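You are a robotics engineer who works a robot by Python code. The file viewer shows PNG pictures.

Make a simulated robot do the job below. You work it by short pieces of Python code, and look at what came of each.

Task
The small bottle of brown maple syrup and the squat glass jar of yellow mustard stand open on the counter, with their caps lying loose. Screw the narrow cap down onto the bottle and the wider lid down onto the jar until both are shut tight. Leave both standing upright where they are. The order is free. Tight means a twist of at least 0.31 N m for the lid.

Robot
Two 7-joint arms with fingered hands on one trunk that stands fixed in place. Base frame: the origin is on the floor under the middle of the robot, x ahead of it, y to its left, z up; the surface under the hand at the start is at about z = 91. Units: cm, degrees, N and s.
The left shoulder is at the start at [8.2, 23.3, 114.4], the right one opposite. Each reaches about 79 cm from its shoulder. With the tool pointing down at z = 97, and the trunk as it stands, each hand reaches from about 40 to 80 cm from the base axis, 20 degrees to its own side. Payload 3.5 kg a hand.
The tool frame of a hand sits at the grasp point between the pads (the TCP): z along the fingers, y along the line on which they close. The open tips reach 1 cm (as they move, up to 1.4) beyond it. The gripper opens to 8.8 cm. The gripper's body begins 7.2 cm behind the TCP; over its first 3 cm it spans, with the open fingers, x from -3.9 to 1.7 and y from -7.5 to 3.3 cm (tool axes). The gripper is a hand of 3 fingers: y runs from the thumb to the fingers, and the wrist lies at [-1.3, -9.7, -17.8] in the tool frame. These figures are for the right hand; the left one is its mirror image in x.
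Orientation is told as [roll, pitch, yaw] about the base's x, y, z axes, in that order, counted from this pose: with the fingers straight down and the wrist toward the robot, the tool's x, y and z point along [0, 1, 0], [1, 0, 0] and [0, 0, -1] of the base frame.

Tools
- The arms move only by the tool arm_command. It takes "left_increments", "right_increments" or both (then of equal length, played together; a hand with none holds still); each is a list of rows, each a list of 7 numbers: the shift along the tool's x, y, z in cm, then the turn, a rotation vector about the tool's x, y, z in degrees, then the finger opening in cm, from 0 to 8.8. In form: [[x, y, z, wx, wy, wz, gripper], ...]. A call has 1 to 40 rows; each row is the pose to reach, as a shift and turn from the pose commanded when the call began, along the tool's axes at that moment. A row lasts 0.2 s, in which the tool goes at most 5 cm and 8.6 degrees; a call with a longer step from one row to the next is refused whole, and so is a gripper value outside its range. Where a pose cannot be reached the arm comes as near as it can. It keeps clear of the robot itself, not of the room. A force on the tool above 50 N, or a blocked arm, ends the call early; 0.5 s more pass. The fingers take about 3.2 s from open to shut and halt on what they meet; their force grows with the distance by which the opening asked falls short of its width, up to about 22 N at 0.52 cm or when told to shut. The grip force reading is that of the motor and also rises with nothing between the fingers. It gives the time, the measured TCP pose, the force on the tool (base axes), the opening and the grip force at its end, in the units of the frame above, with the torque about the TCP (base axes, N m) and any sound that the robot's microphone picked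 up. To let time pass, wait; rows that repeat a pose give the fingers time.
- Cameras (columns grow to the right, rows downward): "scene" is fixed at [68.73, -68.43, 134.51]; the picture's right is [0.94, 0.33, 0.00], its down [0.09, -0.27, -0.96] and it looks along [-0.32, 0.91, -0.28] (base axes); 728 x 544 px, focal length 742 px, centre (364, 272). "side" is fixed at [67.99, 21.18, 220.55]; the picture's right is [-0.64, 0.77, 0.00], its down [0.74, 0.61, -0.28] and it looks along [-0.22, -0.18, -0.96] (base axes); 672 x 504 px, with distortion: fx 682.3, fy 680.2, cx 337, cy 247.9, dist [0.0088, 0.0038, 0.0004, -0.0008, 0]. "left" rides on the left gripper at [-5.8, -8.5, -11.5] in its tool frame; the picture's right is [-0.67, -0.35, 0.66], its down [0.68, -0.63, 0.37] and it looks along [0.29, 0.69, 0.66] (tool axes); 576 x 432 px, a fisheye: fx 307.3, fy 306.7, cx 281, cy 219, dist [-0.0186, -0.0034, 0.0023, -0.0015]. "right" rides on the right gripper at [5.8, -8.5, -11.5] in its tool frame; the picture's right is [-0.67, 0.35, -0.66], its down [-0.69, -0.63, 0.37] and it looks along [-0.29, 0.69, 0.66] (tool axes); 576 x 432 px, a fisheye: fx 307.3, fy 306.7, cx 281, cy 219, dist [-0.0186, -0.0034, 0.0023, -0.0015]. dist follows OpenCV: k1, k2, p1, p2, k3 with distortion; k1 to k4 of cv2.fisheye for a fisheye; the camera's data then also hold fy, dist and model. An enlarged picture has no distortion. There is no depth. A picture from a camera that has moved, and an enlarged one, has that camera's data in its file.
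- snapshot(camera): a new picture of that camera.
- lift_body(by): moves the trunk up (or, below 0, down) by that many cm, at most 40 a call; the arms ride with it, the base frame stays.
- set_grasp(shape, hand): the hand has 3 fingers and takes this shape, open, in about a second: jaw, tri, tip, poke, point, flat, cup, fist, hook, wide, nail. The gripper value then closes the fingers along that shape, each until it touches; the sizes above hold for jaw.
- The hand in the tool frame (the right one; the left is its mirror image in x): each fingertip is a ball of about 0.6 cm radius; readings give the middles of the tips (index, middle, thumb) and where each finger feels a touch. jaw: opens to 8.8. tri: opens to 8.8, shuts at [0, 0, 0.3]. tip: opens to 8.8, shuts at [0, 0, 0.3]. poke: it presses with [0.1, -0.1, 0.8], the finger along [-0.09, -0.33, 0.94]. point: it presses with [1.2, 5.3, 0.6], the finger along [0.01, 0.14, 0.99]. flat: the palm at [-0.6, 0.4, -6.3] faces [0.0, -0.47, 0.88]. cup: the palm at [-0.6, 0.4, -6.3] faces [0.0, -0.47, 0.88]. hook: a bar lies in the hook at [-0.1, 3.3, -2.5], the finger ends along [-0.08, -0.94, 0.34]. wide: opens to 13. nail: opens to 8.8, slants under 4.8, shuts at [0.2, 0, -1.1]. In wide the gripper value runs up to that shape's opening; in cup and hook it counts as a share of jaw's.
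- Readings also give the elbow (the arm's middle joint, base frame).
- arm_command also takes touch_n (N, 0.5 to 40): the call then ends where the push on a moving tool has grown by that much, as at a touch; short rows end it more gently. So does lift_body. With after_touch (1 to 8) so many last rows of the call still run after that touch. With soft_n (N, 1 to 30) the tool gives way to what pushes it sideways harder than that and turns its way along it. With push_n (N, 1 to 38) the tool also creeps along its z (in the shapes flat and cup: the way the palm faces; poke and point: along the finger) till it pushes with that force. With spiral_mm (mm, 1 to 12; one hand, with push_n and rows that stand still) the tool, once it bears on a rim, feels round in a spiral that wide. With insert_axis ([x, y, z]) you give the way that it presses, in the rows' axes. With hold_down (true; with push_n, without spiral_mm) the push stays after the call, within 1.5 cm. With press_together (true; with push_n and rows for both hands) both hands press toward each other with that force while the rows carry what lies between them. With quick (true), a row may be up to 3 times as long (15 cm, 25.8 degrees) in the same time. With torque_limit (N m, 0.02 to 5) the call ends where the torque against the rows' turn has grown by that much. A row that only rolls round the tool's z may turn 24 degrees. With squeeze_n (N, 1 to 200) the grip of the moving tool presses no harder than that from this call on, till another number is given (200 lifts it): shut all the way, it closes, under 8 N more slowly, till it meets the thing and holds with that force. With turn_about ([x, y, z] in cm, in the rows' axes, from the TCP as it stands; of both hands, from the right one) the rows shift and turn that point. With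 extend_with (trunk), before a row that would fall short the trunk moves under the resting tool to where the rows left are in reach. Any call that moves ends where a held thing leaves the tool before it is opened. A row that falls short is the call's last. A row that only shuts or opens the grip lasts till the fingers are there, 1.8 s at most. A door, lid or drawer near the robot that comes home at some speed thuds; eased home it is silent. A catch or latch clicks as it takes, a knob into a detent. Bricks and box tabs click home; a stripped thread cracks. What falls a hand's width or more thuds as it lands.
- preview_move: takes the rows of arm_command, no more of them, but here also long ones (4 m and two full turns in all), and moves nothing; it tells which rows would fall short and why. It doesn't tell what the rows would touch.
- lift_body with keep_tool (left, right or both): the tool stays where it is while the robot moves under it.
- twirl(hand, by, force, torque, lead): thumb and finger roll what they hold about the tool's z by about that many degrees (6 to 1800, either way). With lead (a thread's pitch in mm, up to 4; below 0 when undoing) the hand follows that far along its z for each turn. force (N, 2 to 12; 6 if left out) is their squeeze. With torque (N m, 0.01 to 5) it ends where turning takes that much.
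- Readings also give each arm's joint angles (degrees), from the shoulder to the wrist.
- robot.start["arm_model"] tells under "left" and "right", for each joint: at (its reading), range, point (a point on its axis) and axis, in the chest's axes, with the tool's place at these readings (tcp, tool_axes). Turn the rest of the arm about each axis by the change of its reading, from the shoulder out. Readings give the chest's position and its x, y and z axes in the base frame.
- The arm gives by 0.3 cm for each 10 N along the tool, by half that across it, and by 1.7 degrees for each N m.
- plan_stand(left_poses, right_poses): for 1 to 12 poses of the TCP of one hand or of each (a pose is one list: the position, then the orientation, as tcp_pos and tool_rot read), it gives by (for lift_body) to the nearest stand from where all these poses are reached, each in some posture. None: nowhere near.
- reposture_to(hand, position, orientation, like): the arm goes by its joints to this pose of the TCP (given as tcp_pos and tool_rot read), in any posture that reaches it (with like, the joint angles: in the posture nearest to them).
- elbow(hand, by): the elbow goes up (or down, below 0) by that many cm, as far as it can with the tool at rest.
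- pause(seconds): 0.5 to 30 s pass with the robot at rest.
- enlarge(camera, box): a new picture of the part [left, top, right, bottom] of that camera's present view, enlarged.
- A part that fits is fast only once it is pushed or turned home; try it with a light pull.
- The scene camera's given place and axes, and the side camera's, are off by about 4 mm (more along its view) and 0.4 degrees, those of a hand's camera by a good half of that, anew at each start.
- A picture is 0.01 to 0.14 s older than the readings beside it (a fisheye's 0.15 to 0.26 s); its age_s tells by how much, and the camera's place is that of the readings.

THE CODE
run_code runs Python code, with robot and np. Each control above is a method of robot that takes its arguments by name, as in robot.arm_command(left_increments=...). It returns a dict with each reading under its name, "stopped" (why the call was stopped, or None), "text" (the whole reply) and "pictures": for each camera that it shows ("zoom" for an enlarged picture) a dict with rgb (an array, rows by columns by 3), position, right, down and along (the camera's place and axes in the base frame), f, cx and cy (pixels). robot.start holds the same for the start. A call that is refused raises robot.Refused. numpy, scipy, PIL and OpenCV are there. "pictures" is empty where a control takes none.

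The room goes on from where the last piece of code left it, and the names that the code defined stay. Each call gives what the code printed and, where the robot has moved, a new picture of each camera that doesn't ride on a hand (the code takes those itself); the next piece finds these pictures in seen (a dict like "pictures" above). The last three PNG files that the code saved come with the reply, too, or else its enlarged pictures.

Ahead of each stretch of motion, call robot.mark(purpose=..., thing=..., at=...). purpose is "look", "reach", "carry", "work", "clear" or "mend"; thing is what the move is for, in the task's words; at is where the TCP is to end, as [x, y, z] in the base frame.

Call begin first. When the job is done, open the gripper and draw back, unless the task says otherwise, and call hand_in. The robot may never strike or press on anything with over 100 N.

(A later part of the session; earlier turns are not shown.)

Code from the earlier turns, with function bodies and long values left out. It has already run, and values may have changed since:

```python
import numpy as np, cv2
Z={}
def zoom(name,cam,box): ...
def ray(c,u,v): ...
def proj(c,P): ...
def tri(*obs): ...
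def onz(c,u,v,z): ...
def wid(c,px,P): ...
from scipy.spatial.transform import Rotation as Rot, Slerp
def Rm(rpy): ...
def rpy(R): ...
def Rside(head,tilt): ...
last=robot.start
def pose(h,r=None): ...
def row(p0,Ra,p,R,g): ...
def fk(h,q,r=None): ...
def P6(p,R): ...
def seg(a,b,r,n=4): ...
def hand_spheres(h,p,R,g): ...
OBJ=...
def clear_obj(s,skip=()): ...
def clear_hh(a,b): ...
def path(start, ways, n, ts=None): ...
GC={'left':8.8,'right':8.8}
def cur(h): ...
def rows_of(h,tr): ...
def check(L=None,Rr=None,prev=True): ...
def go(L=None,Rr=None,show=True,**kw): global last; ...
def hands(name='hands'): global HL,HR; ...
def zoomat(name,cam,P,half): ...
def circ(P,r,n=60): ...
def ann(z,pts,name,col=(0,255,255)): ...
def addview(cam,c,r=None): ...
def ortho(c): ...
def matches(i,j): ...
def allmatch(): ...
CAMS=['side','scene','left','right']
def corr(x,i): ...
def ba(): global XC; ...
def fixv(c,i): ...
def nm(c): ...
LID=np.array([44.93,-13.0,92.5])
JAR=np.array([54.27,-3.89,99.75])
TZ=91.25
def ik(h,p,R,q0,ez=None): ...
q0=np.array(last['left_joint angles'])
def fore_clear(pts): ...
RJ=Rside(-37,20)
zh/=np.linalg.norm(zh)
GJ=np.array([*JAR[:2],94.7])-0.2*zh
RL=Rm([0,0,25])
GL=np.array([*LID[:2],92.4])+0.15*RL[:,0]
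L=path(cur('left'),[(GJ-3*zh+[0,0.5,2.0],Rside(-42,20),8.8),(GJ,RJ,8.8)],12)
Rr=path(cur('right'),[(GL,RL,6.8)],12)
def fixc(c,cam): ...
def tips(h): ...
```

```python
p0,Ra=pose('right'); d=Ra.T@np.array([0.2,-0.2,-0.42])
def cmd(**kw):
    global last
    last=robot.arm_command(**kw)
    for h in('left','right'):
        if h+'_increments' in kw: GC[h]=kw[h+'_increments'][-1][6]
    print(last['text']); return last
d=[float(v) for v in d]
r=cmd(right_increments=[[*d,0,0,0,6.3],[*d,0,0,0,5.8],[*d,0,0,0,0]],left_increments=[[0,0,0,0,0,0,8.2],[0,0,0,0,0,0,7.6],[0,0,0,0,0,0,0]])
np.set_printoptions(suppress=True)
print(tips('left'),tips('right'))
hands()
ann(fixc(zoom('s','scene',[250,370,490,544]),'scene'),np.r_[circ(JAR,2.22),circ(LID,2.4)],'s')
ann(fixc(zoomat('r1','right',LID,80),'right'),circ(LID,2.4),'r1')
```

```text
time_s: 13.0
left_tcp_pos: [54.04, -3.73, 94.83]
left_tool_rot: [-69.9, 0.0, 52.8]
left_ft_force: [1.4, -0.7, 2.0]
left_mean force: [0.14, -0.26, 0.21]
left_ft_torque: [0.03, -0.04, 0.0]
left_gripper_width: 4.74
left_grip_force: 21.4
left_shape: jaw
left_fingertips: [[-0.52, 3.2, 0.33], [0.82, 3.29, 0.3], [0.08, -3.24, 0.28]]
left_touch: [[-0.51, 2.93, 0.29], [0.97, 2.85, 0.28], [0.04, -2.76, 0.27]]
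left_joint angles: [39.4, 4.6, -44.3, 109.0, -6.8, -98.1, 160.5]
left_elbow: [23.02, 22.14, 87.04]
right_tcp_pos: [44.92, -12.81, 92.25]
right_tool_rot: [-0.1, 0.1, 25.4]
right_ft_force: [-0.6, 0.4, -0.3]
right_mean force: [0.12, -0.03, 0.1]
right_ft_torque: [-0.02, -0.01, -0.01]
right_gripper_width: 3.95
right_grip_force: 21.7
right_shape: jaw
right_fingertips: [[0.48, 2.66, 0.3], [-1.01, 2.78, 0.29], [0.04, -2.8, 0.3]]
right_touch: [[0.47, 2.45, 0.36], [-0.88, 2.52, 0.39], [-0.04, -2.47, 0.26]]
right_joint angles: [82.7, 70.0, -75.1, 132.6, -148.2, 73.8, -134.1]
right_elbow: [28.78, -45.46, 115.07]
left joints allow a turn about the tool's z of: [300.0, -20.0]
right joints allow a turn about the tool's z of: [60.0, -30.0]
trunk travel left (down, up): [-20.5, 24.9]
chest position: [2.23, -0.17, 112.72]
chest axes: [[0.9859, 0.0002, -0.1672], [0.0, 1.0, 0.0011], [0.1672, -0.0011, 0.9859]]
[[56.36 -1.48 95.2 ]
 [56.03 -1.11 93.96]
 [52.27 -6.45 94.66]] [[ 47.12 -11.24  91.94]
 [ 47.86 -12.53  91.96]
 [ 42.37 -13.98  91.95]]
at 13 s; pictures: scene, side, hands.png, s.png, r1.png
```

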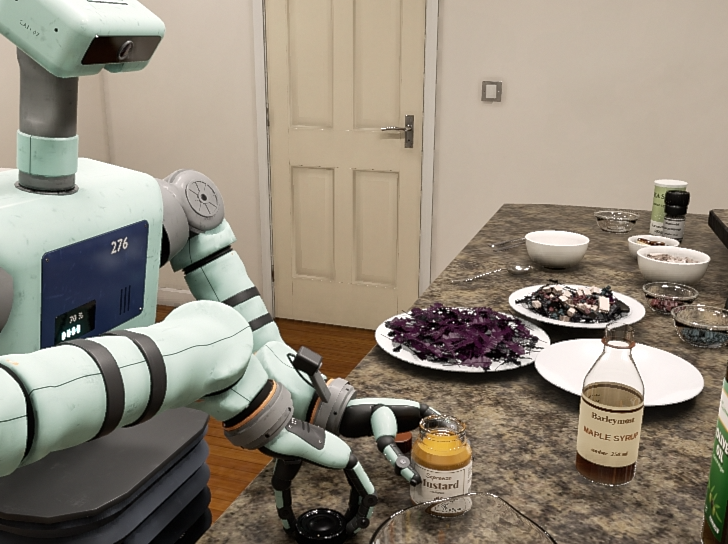

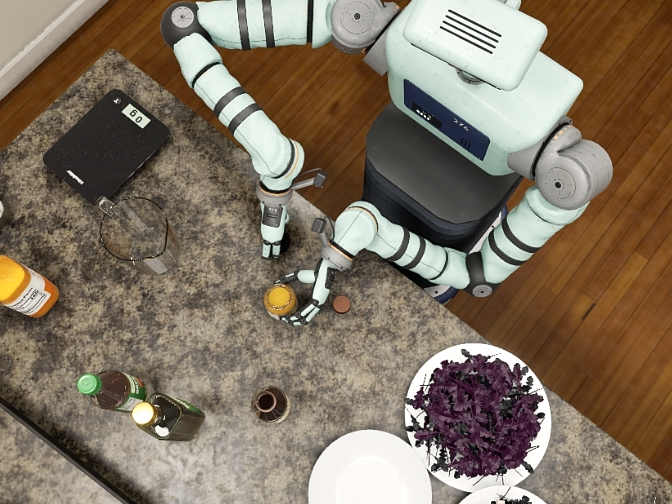

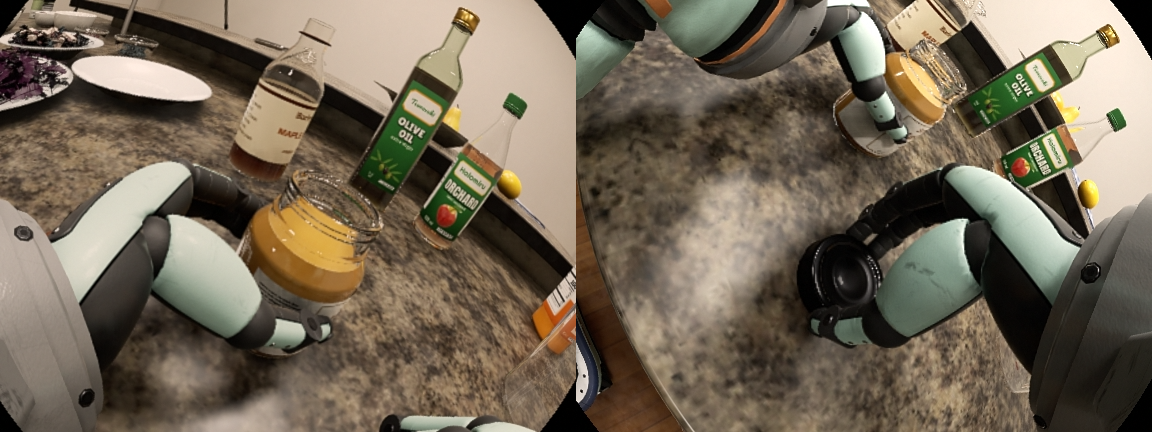

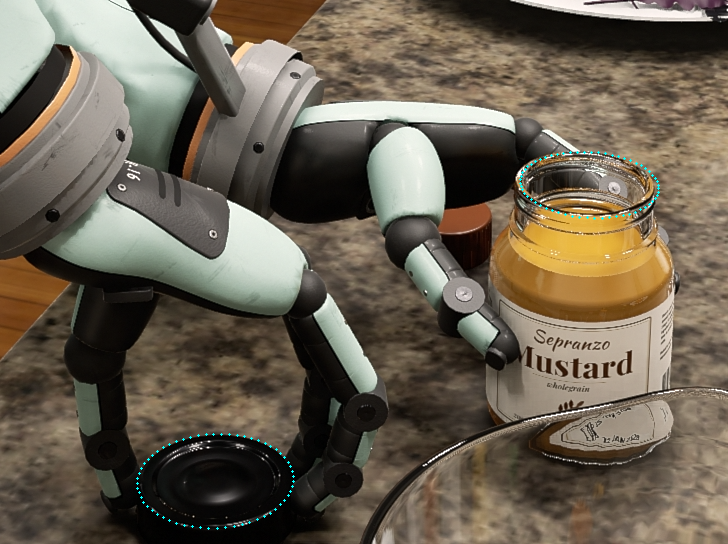

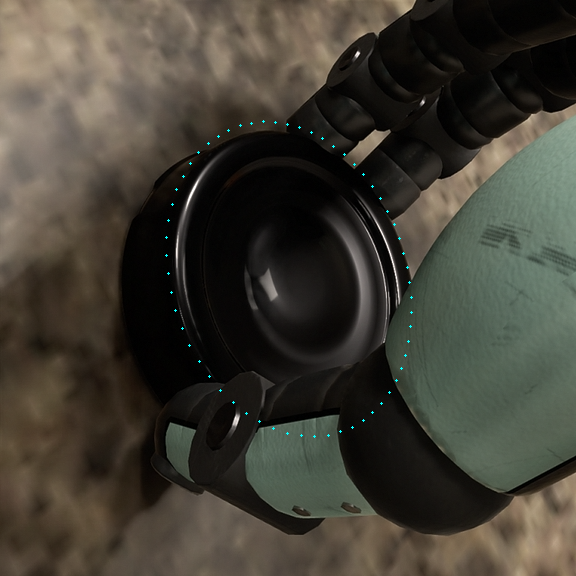

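```python
OBJ.pop('lid')
R1=Rm([0,0,38]); off=np.array([-0.2,-0.05,0])
JAR=JAR+[-0.08,0,0]
H1=np.array([*JAR[:2],101.8])-R1@off
p0,_=pose('right')
Rr=path(cur('right'),[(p0+[0.8,0,5],Rm([0,0,27]),0),(np.array([48.5,-10.5,101.8]),Rm([0,0,31]),0),(np.array([52.3,-6,103.0]),Rm([0,0,36]),0),(H1,R1,0)],14)
check(None,Rr)
```

```text
hand-hand 3.8 {'Ljar': -0.8, 'Lcap': 2.7, 'Ltable': 1.9, 'Rjar': 0.9, 'Rtable': 0.6}
right max step 2.01 1.5
every row is in reach
right fingertips at the last pose, as now bent (base frame): [[55.9, -1.8, 101.6], [56.9, -2.9, 101.6], [51.9, -5.6, 101.5]]
at 13 s; pictures: scene, side
```

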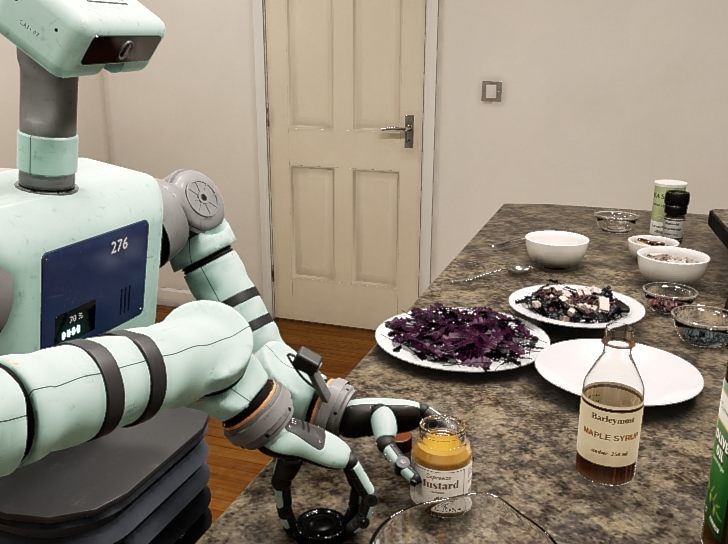

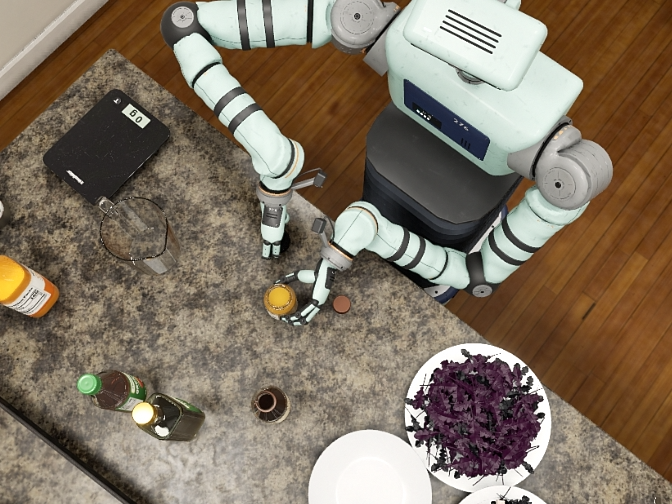

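```python
robot.mark(purpose="carry",thing="wider lid",at=[float(H1[0]),float(H1[1]),100.2])
r=go(None,Rr)
hands()
p,R=pose('right'); c=p+R@off
pts=np.r_[circ(JAR,2.22),circ(c+[0,0,0.25],2.35),circ(c-[0,0,1.0],2.48)]
ann(fixc(zoomat('s','scene',JAR+[0,0,1],50),'scene'),pts,'s')
ann(fixc(zoomat('r1','right',JAR+[0,0,1],90),'right'),pts,'r1')
ann(fixc(zoomat('l1','left',JAR+[0,0,1],100),'left'),pts,'l1')
print(c,JAR)
```

```text
time_s: 16.1
left_tcp_pos: [54.01, -3.71, 94.81]
left_tool_rot: [-69.9, 0.1, 52.8]
left_ft_force: [0.2, 0.3, 1.5]
left_ft_torque: [0.01, -0.03, 0.02]
left_gripper_width: 4.75
left_grip_force: 22.2
left_shape: jaw
left_fingertips: [[-0.52, 3.2, 0.33], [0.82, 3.29, 0.3], [0.08, -3.24, 0.28]]
left_touch: [[-0.56, 2.94, 0.28], [0.87, 2.95, 0.23], [-0.07, -2.86, 0.26]]
left_joint angles: [39.4, 4.7, -44.2, 109.1, -6.8, -98.1, 160.4]
left_elbow: [23.02, 22.14, 87.04]
right_tcp_pos: [54.04, -3.74, 101.86]
right_tool_rot: [0.1, -0.2, 37.7]
right_ft_force: [0.3, -0.4, -0.1]
right_ft_torque: [0.0, 0.01, 0.0]
right_gripper_width: 3.99
right_grip_force: 22.3
right_shape: jaw
right_fingertips: [[0.48, 2.66, 0.3], [-0.89, 2.76, 0.32], [-0.11, -2.8, 0.31]]
right_touch: [[0.44, 2.51, 0.28], [-0.8, 2.56, 0.24], [-0.09, -2.51, 0.32]]
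right_joint angles: [98.0, 53.3, -71.4, 103.3, -123.5, 72.0, -160.8]
right_elbow: [34.8, -36.69, 118.39]
right joints allow a turn about the tool's z of: [160.0, -10.0]
trunk travel left (down, up): [-20.5, 24.9]
chest position: [2.29, -0.0, 112.7]
chest axes: [[0.9859, 0.0001, -0.1676], [0.0, 1.0, 0.0005], [0.1676, -0.0005, 0.9859]]
[ 54.12274525  -3.92881989 101.8594764 ] [54.19 -3.89 99.75]
at 16 s; pictures: scene, side, s.png, r1.png, l1.png
```

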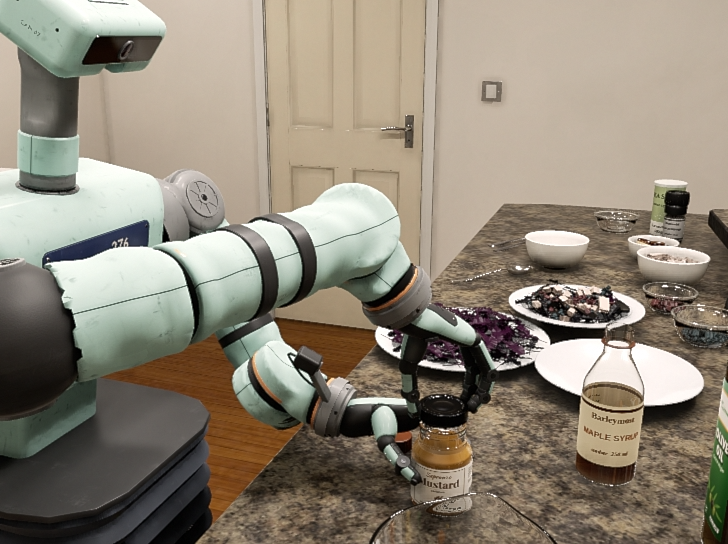

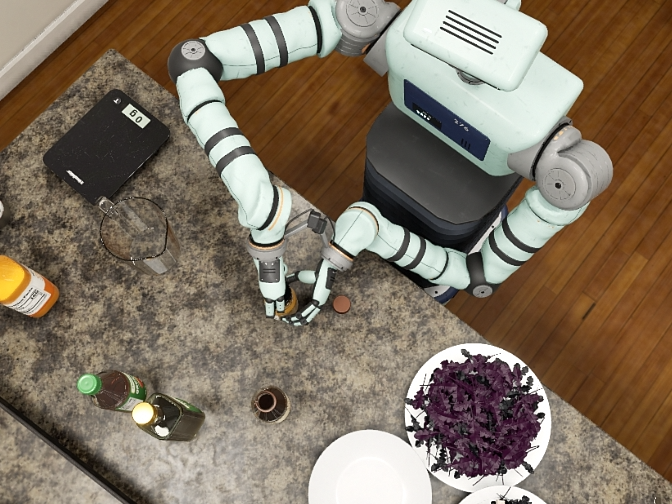

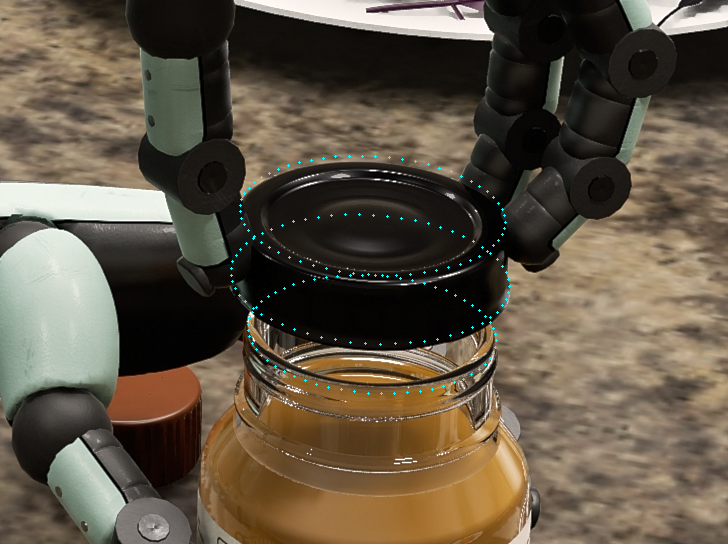

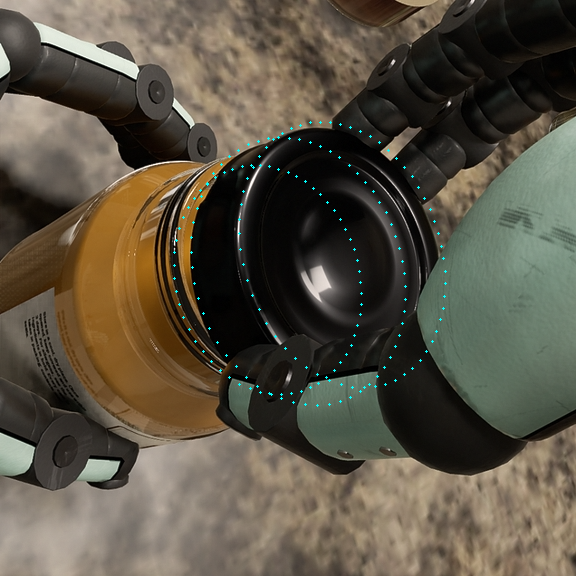

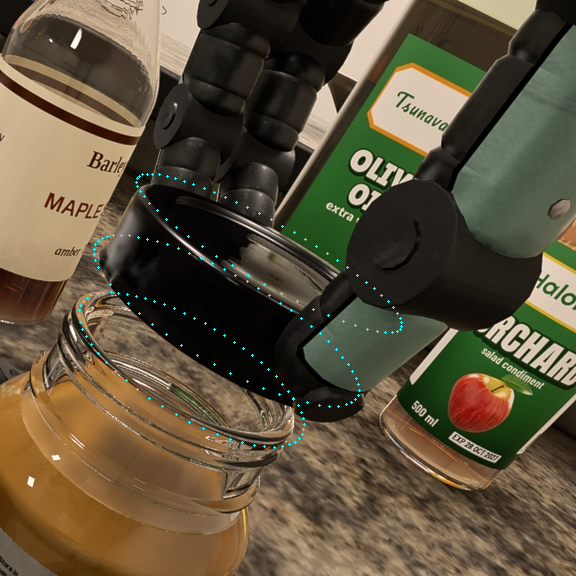

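```python
JAR=np.array([54.17,-3.79,99.75])
p,R=pose('right')
def shift(h,d,w=(0,0,0),g=0):
    R=pose(h)[1]; return [*map(float,R.T@np.array(d,float)),*map(float,w),g]
rows=[shift('right',[0.04,0.15,-z]) for z in (0.4,0.75,1.0,1.2,1.35,1.5,1.65,1.8,1.95,2.1,2.25)]
r=cmd(right_increments=rows,touch_n=3)
def look(P,hs=50,pts=None):
    hands()
    for n,c,h in(('s','scene',hs),('r1','right',90),('l1','left',100)):
        z=zoomat(n,c,P,h)
        if pts is not None: ann(fixc(z,c),pts,n)
look(JAR)
```

```text
time_s: 18.6
left_tcp_pos: [53.98, -3.73, 94.81]
left_tool_rot: [-69.9, 0.1, 52.7]
left_ft_force: [0.7, -0.8, 0.6]
left_ft_torque: [-0.04, 0.02, -0.04]
left_gripper_width: 4.75
left_grip_force: 21.7
left_shape: jaw
left_fingertips: [[-0.52, 3.2, 0.33], [0.82, 3.29, 0.3], [0.08, -3.24, 0.28]]
left_touch: [[-0.53, 2.92, 0.3], [0.91, 2.83, 0.28], [-0.05, -2.82, 0.33]]
left_joint angles: [39.4, 4.7, -44.2, 109.1, -6.7, -98.0, 160.4]
left_elbow: [23.02, 22.14, 87.04]
right_tcp_pos: [54.24, -3.59, 100.11]
right_tool_rot: [0.1, -0.6, 37.8]
right_ft_force: [0.0, -0.1, 1.0]
right_ft_torque: [0.08, -0.06, 0.01]
right_gripper_width: 3.91
right_grip_force: 22.3
right_shape: jaw
right_fingertips: [[0.58, 2.69, 0.26], [-0.89, 2.76, 0.32], [0.1, -2.84, 0.18]]
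right_touch: [[0.36, 2.46, 0.34], [-0.79, 2.45, 0.29], [0.11, -2.48, 0.15]]
right_joint angles: [96.2, 52.7, -72.2, 103.7, -125.5, 70.2, -159.2]
right_elbow: [34.91, -36.86, 117.54]
right joints allow a turn about the tool's z of: [170.0, -10.0]
trunk travel left (down, up): [-20.5, 24.9]
chest position: [2.26, -0.01, 112.7]
chest axes: [[0.9859, 0.0001, -0.1673], [0.0, 1.0, 0.0006], [0.1673, -0.0006, 0.9859]]
stopped in row 10 (right hand): the force on the tool changed by as much as was asked; the commanded pose now lies on the row's line, as far along as the tool got
at 19 s; pictures: scene, side, s.png, r1.png, l1.png
```

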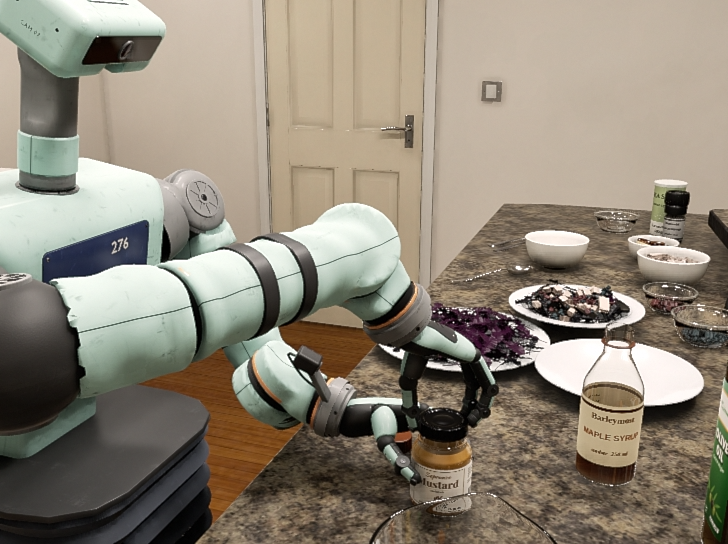

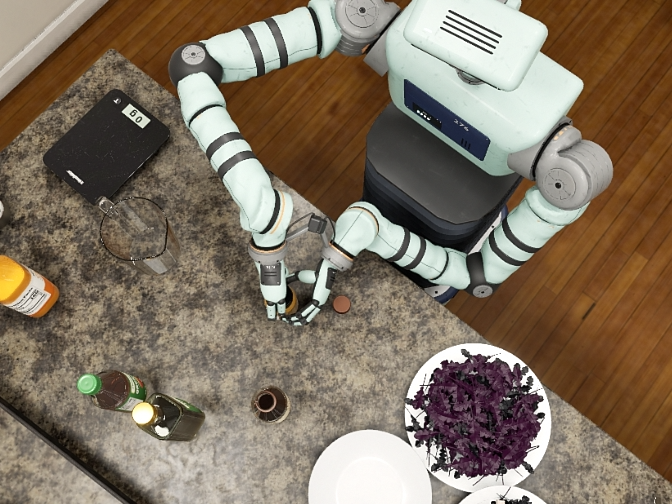

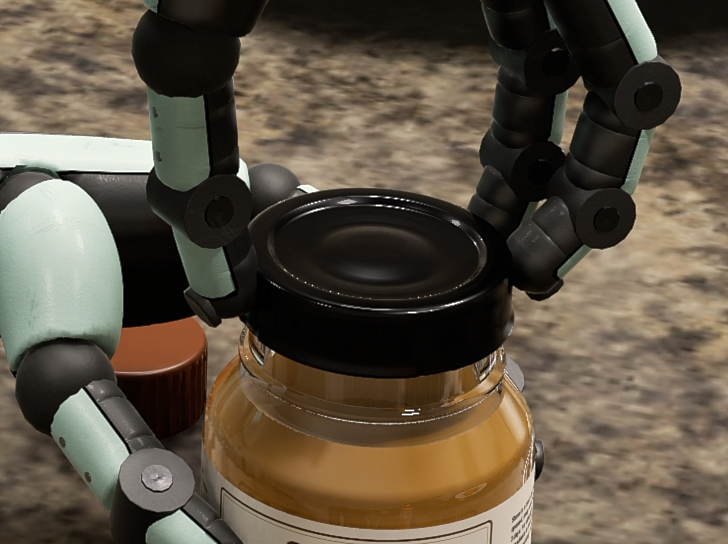

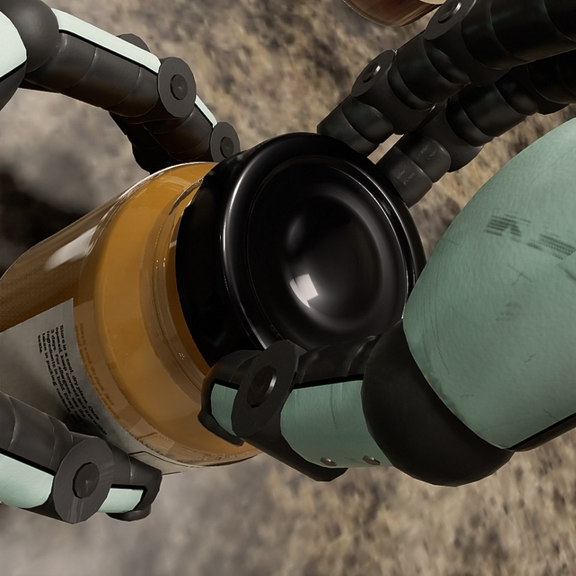

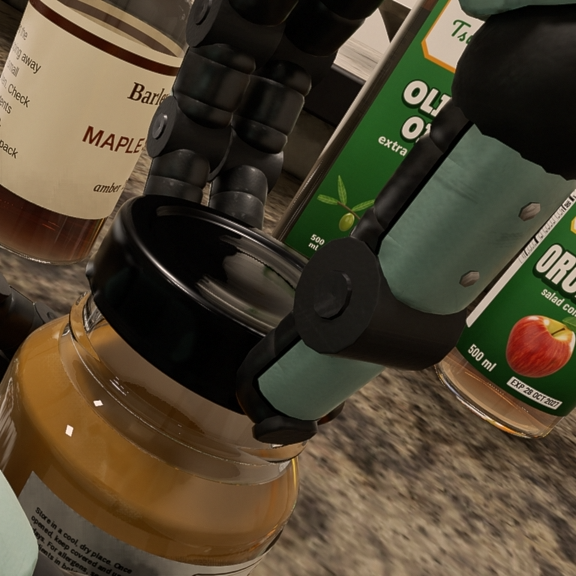

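```python
def bright(z,g=0.55): z=dict(z); z['rgb']=(255*(z['rgb']/255.)**g).astype(np.uint8); return z
pts=np.r_[circ([*JAR[:2],100.3],2.3),circ([*JAR[:2],99.11],2.45),circ([*JAR[:2],98.2],2.42)]
for n,c in(('s','scene'),('r1','right'),('l1','left')): ann(bright(fixc(Z[n],c)),pts,n)
```

```text
at 19 s; pictures: s.png, r1.png, l1.png
```

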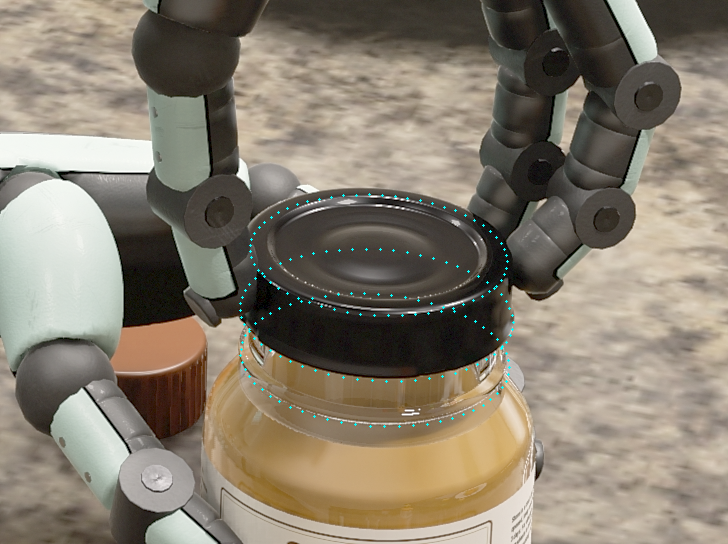

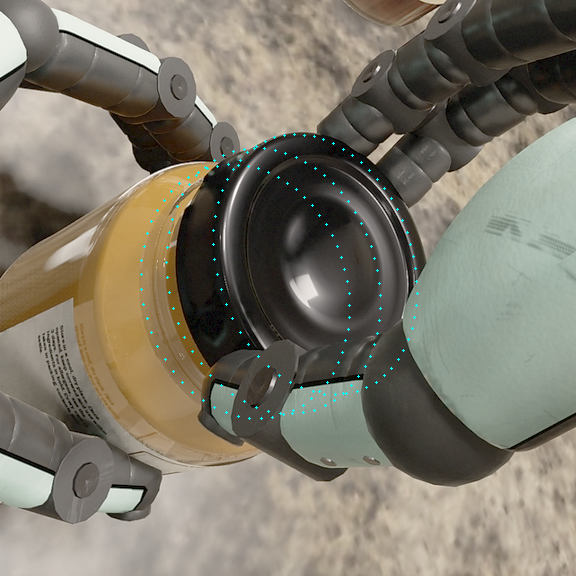

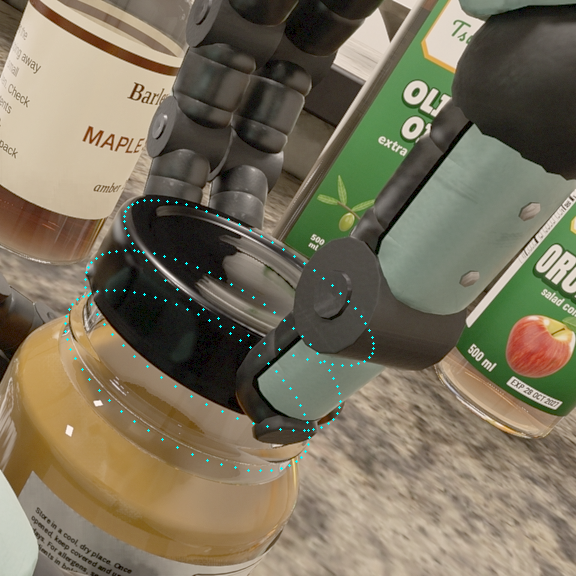

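```python
robot.mark(purpose="work",thing="wider lid: screw onto the mustard jar",at=[54.2,-3.8,99.8])
ang=[3,8]+list(range(16,153,8))+[156]
rows=[[0,0,0,0,0,a,0] for a in ang]
print(robot.preview_move(right_increments=rows)['text'])
r=cmd(right_increments=rows,push_n=4,torque_limit=0.25,turn_about=[-0.2,-0.08,0])
def look(P,hs=50,pts=None):
    hands()
    for n,c,h in(('s','scene',hs),('r1','right',90),('l1','left',100)):
        z=zoomat(n,c,P,h)
        ann(bright(fixc(z,c),0.65),pts if pts is not None else [P],n)
look(JAR,60,pts)
```

```text
every row is in reach
right fingertips at the last pose, as now bent (base frame): [[53.4, -6.3, 99.8], [52.0, -5.7, 99.8], [55.5, -1.3, 99.9]]
time_s: 23.2
left_tcp_pos: [53.99, -3.68, 94.76]
left_tool_rot: [-69.9, 0.1, 52.7]
left_ft_force: [-1.4, -2.9, 1.3]
left_ft_torque: [0.05, -0.06, -0.02]
left_gripper_width: 4.75
left_grip_force: 22.3
left_shape: jaw
left_fingertips: [[-0.52, 3.2, 0.33], [0.82, 3.29, 0.3], [0.03, -3.17, 0.11]]
left_touch: [[-0.54, 2.93, 0.33], [0.94, 2.94, 0.37], [-0.01, -2.94, 0.16]]
left_joint angles: [39.4, 4.7, -44.3, 109.1, -6.7, -98.0, 160.3]
left_elbow: [23.02, 22.14, 87.04]
right_tcp_pos: [54.24, -4.06, 100.04]
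right_tool_rot: [-0.2, -0.1, -118.0]
right_ft_force: [2.0, 1.9, 4.1]
right_ft_torque: [-0.07, 0.06, 0.05]
right_gripper_width: 3.86
right_grip_force: 21.8
right_shape: jaw
right_fingertips: [[0.58, 2.69, 0.26], [-0.89, 2.76, 0.32], [0.05, -2.86, 0.31]]
right_touch: [[0.39, 2.39, 0.25], [-0.81, 2.34, 0.28], [0.16, -2.5, 0.23]]
right_joint angles: [117.8, 11.9, -105.8, 41.3, -131.0, 156.8, -84.5]
right_elbow: [36.27, -13.94, 121.04]
right joints allow a turn about the tool's z of: [10.0, -160.0]
trunk travel left (down, up): [-20.5, 24.9]
chest position: [2.36, 0.01, 112.67]
chest axes: [[0.9859, -0.0001, -0.1672], [0.0, 1.0, -0.0003], [0.1672, 0.0003, 0.9859]]
at 23 s; pictures: scene, side, s.png, r1.png, l1.png
```

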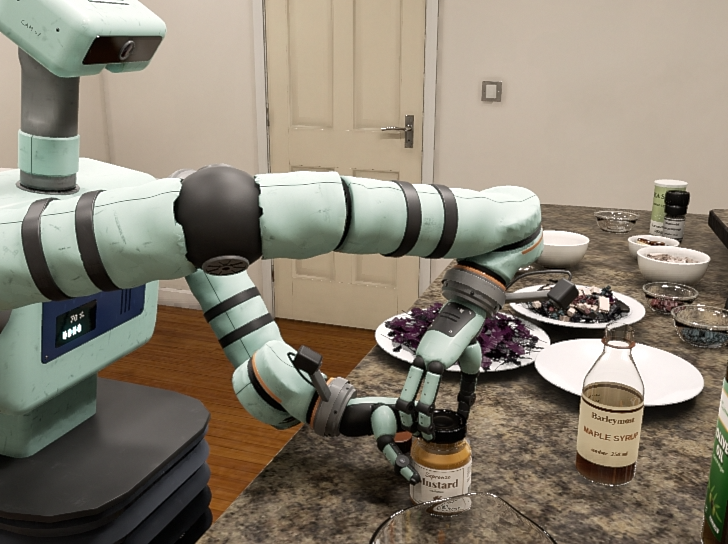

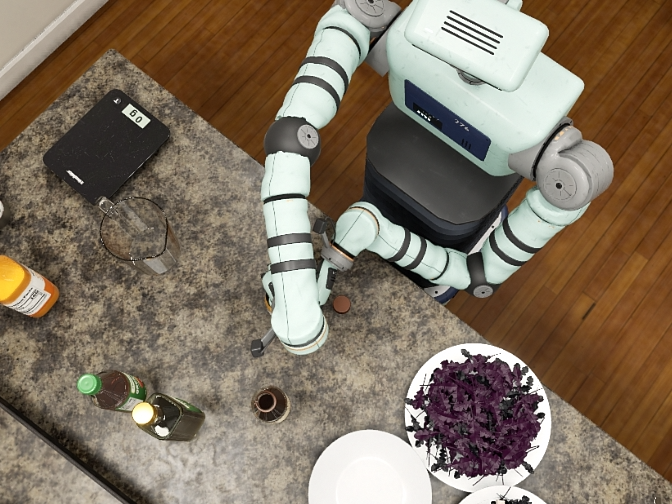

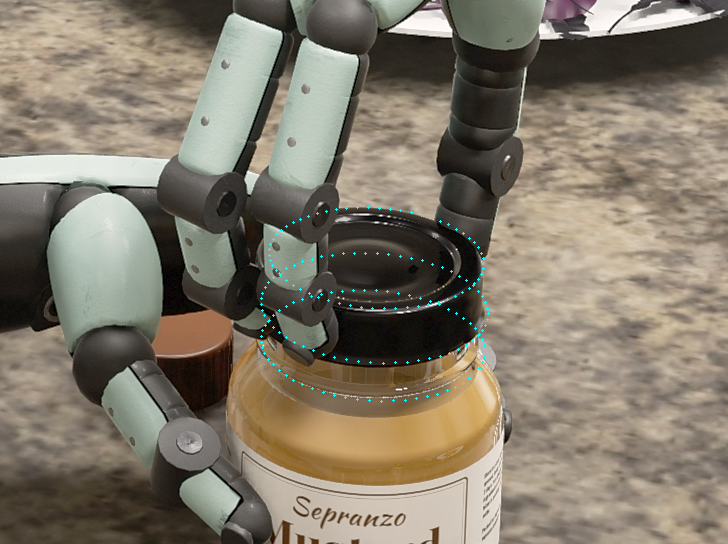

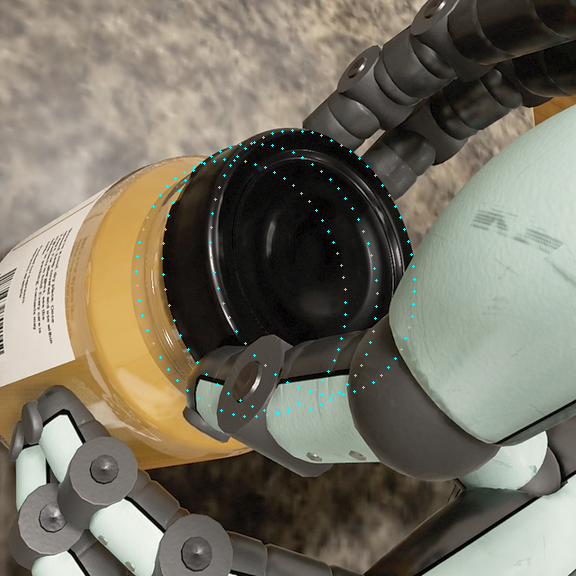

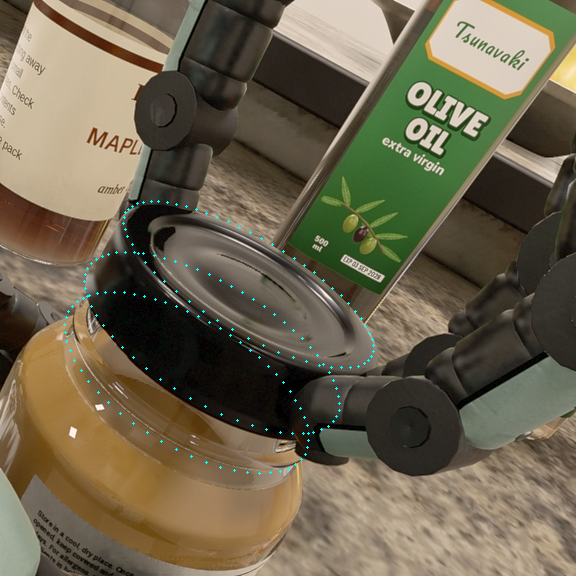

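```python
def regrip(h,back,gopen,d=(0,0,0),about=(-0.2,-0.08,0),n=11):
    u=np.arange(1,n+1)/n; s=0.4*u+0.6*(3*u**2-2*u**3)
    rows=[[0,0,0,0,0,0,gopen]]+[shift(h,np.array(d)*t,(0,0,-back*t),gopen) for t in s]
    rows.append(rows[-1][:6]+[0])
    return cmd(**{h+'_increments':rows},turn_about=list(about))
r=regrip('right',154,6.2,d=(0.05,0.06,0.02))
if r['stopped'] is None and 3.5<r['right_gripper_width']<4.6 and abs(r['right_tool_rot'][2]-36)<3:
    ang=[3,8]+list(range(15,149,7))+[153]
    r=cmd(right_increments=[[0,0,0,0,0,a,0] for a in ang],push_n=4,torque_limit=0.25,turn_about=[-0.2,-0.08,0])
look(JAR,60,pts)
```

```text
time_s: 29.3
left_tcp_pos: [54.02, -3.71, 94.74]
left_tool_rot: [-69.9, 0.1, 52.8]
left_ft_force: [1.0, -1.0, 1.6]
left_ft_torque: [-0.01, -0.04, -0.01]
left_gripper_width: 4.74
left_grip_force: 22.2
left_shape: jaw
left_fingertips: [[-0.52, 3.2, 0.33], [0.82, 3.29, 0.3], [0.03, -3.17, 0.11]]
left_touch: [[-0.53, 2.9, 0.28], [0.86, 2.87, 0.36], [-0.03, -2.92, 0.23]]
left_joint angles: [39.3, 4.7, -44.2, 109.1, -6.7, -98.1, 160.3]
left_elbow: [23.02, 22.14, 87.04]
right_tcp_pos: [54.16, -3.63, 99.82]
right_tool_rot: [0.1, -0.4, 35.8]
right_ft_force: [-0.9, 0.1, -0.6]
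right_ft_torque: [0.01, -0.02, 0.01]
right_gripper_width: 4.01
right_grip_force: 22.1
right_shape: jaw
right_fingertips: [[0.58, 2.69, 0.26], [-0.96, 2.67, 0.25], [0.01, -2.96, 0.19]]
right_touch: [[0.38, 2.45, 0.34], [-0.79, 2.43, 0.3], [0.03, -2.49, 0.29]]
right_joint angles: [103.7, 53.7, -82.6, 104.1, -121.2, 62.9, -151.7]
right_elbow: [34.67, -36.36, 120.81]
right joints allow a turn about the tool's z of: [170.0, -10.0]
trunk travel left (down, up): [-20.5, 24.9]
chest position: [2.4, 0.0, 112.63]
chest axes: [[0.9859, 0.0001, -0.1675], [0.0, 1.0, 0.0006], [0.1675, -0.0006, 0.9859]]
time_s: 33.4
left_tcp_pos: [54.0, -3.7, 94.74]
left_tool_rot: [-69.9, 0.2, 51.9]
left_ft_force: [0.7, 0.6, 1.5]
left_ft_torque: [-0.06, 0.02, -0.25]
left_gripper_width: 4.74
left_grip_force: 21.8
left_shape: jaw
left_fingertips: [[-0.52, 3.2, 0.33], [0.82, 3.29, 0.3], [0.08, -3.28, 0.2]]
left_touch: [[-0.52, 2.86, 0.25], [0.92, 3.0, 0.3], [-0.06, -2.95, 0.3]]
left_joint angles: [39.4, 5.1, -44.2, 109.5, -6.1, -97.5, 159.9]
left_elbow: [23.47, 22.48, 86.75]
right_tcp_pos: [54.56, -3.75, 99.76]
right_tool_rot: [0.2, -0.1, -69.9]
right_ft_force: [-0.4, 0.0, 2.0]
right_ft_torque: [-0.04, -0.03, 0.31]
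right_gripper_width: 3.86
right_grip_force: 21.9
right_shape: jaw
right_fingertips: [[0.49, 2.71, 0.3], [-0.94, 2.81, 0.35], [-0.26, -2.85, 0.29]]
right_touch: [[0.44, 2.41, 0.35], [-0.76, 2.37, 0.3], [-0.17, -2.63, 0.17]]
right_joint angles: [120.0, 24.5, -99.6, 74.9, -131.5, 126.4, -85.9]
right_elbow: [36.79, -20.03, 124.48]
right joints allow a turn about the tool's z of: [60.0, -120.0]
trunk travel left (down, up): [-20.5, 24.9]
chest position: [2.31, -0.05, 112.75]
chest axes: [[0.9859, 0.0, -0.1675], [-0.0001, 1.0, -0.0002], [0.1675, 0.0002, 0.9859]]
stopped in row 17 (right hand): the torque grew by the amount asked; the commanded pose is now the measured one
at 33 s; pictures: scene, side, s.png, r1.png, l1.png
```

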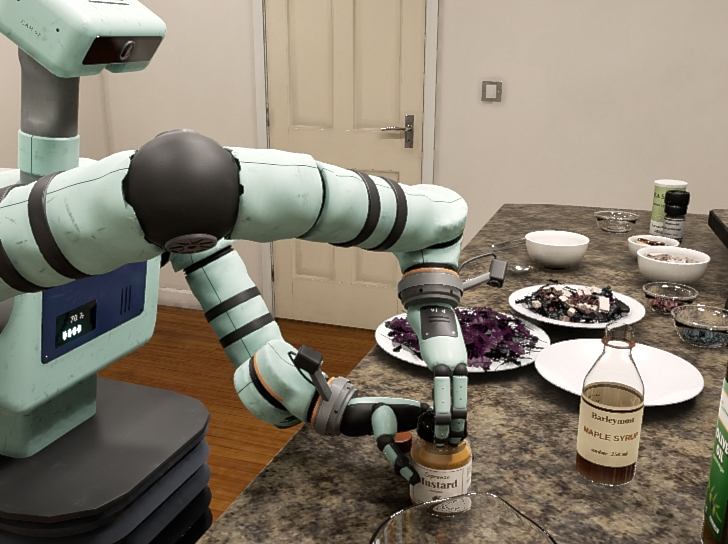

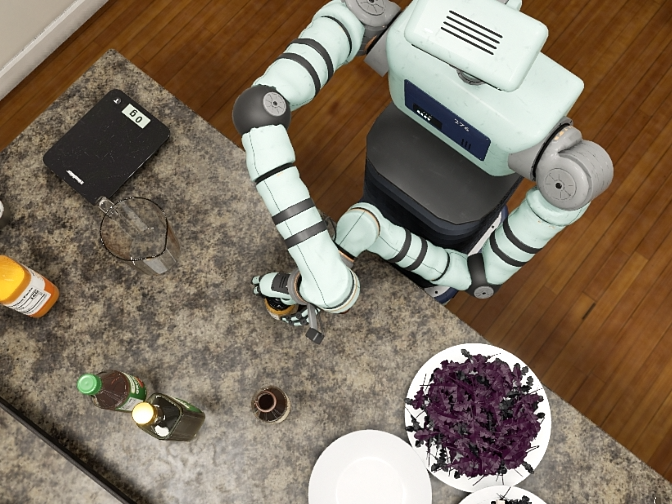

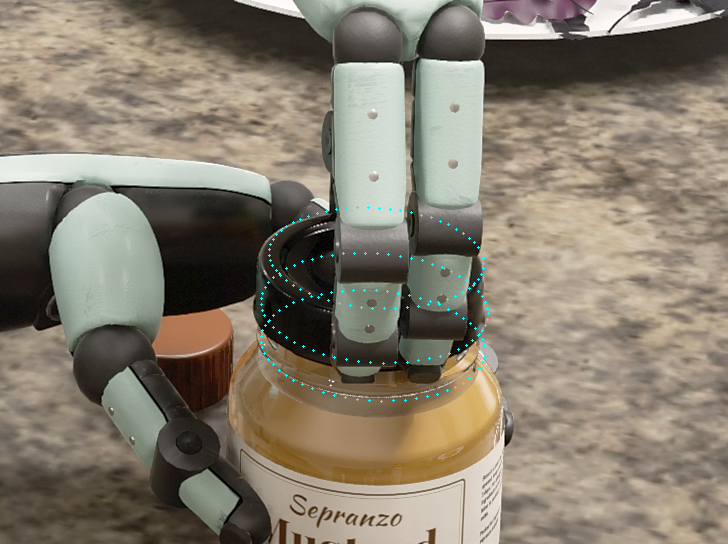

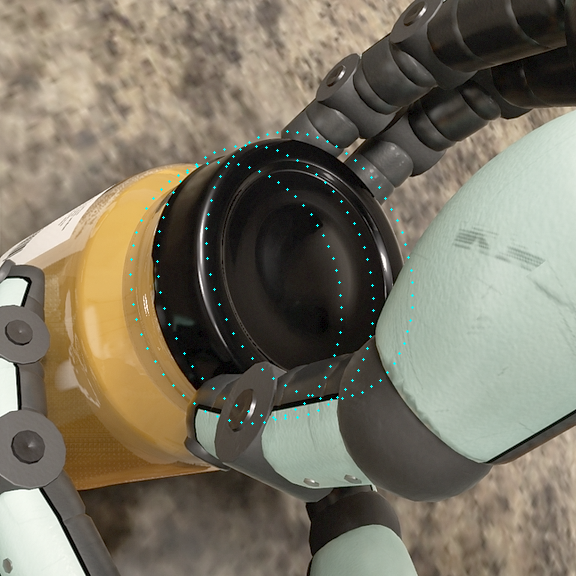

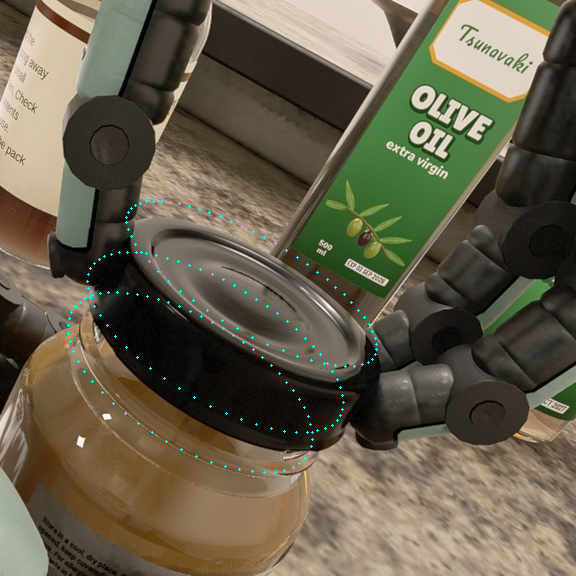

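```python
r=cmd(right_increments=[[0,0,0,0,0,float(a),0] for a in np.arange(1.5,18.1,1.5)],torque_limit=0.14,turn_about=[-0.35,-0.05,0])
look(JAR-[0,0,2],70,pts)
```

```text
time_s: 35.3
left_tcp_pos: [54.12, -3.68, 94.94]
left_tool_rot: [-69.7, 0.3, 51.0]
left_ft_force: [0.3, 0.4, -0.7]
left_ft_torque: [-0.02, 0.03, -0.37]
left_gripper_width: 4.66
left_grip_force: 21.9
left_shape: jaw
left_fingertips: [[-0.61, 3.19, 0.28], [1.04, 3.26, 0.45], [0.08, -3.28, 0.2]]
left_touch: [[-0.61, 2.91, 0.27], [1.02, 3.02, 0.36], [0.04, -2.75, 0.23]]
left_joint angles: [39.5, 5.7, -44.1, 110.0, -5.3, -96.8, 159.2]
left_elbow: [23.33, 22.65, 87.0]
right_tcp_pos: [54.5, -3.81, 99.61]
right_tool_rot: [0.3, 0.1, -76.0]
right_ft_force: [-1.3, -1.6, 1.0]
right_ft_torque: [-0.04, 0.01, 0.39]
right_gripper_width: 3.85
right_grip_force: 21.9
right_shape: jaw
right_fingertips: [[0.49, 2.71, 0.3], [-0.77, 2.74, 0.35], [0.01, -2.88, 0.16]]
right_touch: [[0.58, 2.33, 0.32], [-0.69, 2.41, 0.32], [0.01, -2.47, 0.2]]
right_joint angles: [120.3, 23.0, -100.5, 71.5, -130.0, 129.2, -84.4]
right_elbow: [36.68, -19.31, 124.3]
right joints allow a turn about the tool's z of: [50.0, -120.0]
trunk travel left (down, up): [-20.5, 24.9]
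chest position: [2.5, 0.0, 112.74]
chest axes: [[0.9858, 0.0, -0.1681], [0.0, 1.0, -0.0002], [0.1681, 0.0002, 0.9858]]
stopped in row 6 (right hand): the torque grew by the amount asked; the commanded pose is now the measured one
at 35 s; pictures: scene, side, s.png, r1.png, l1.png
```

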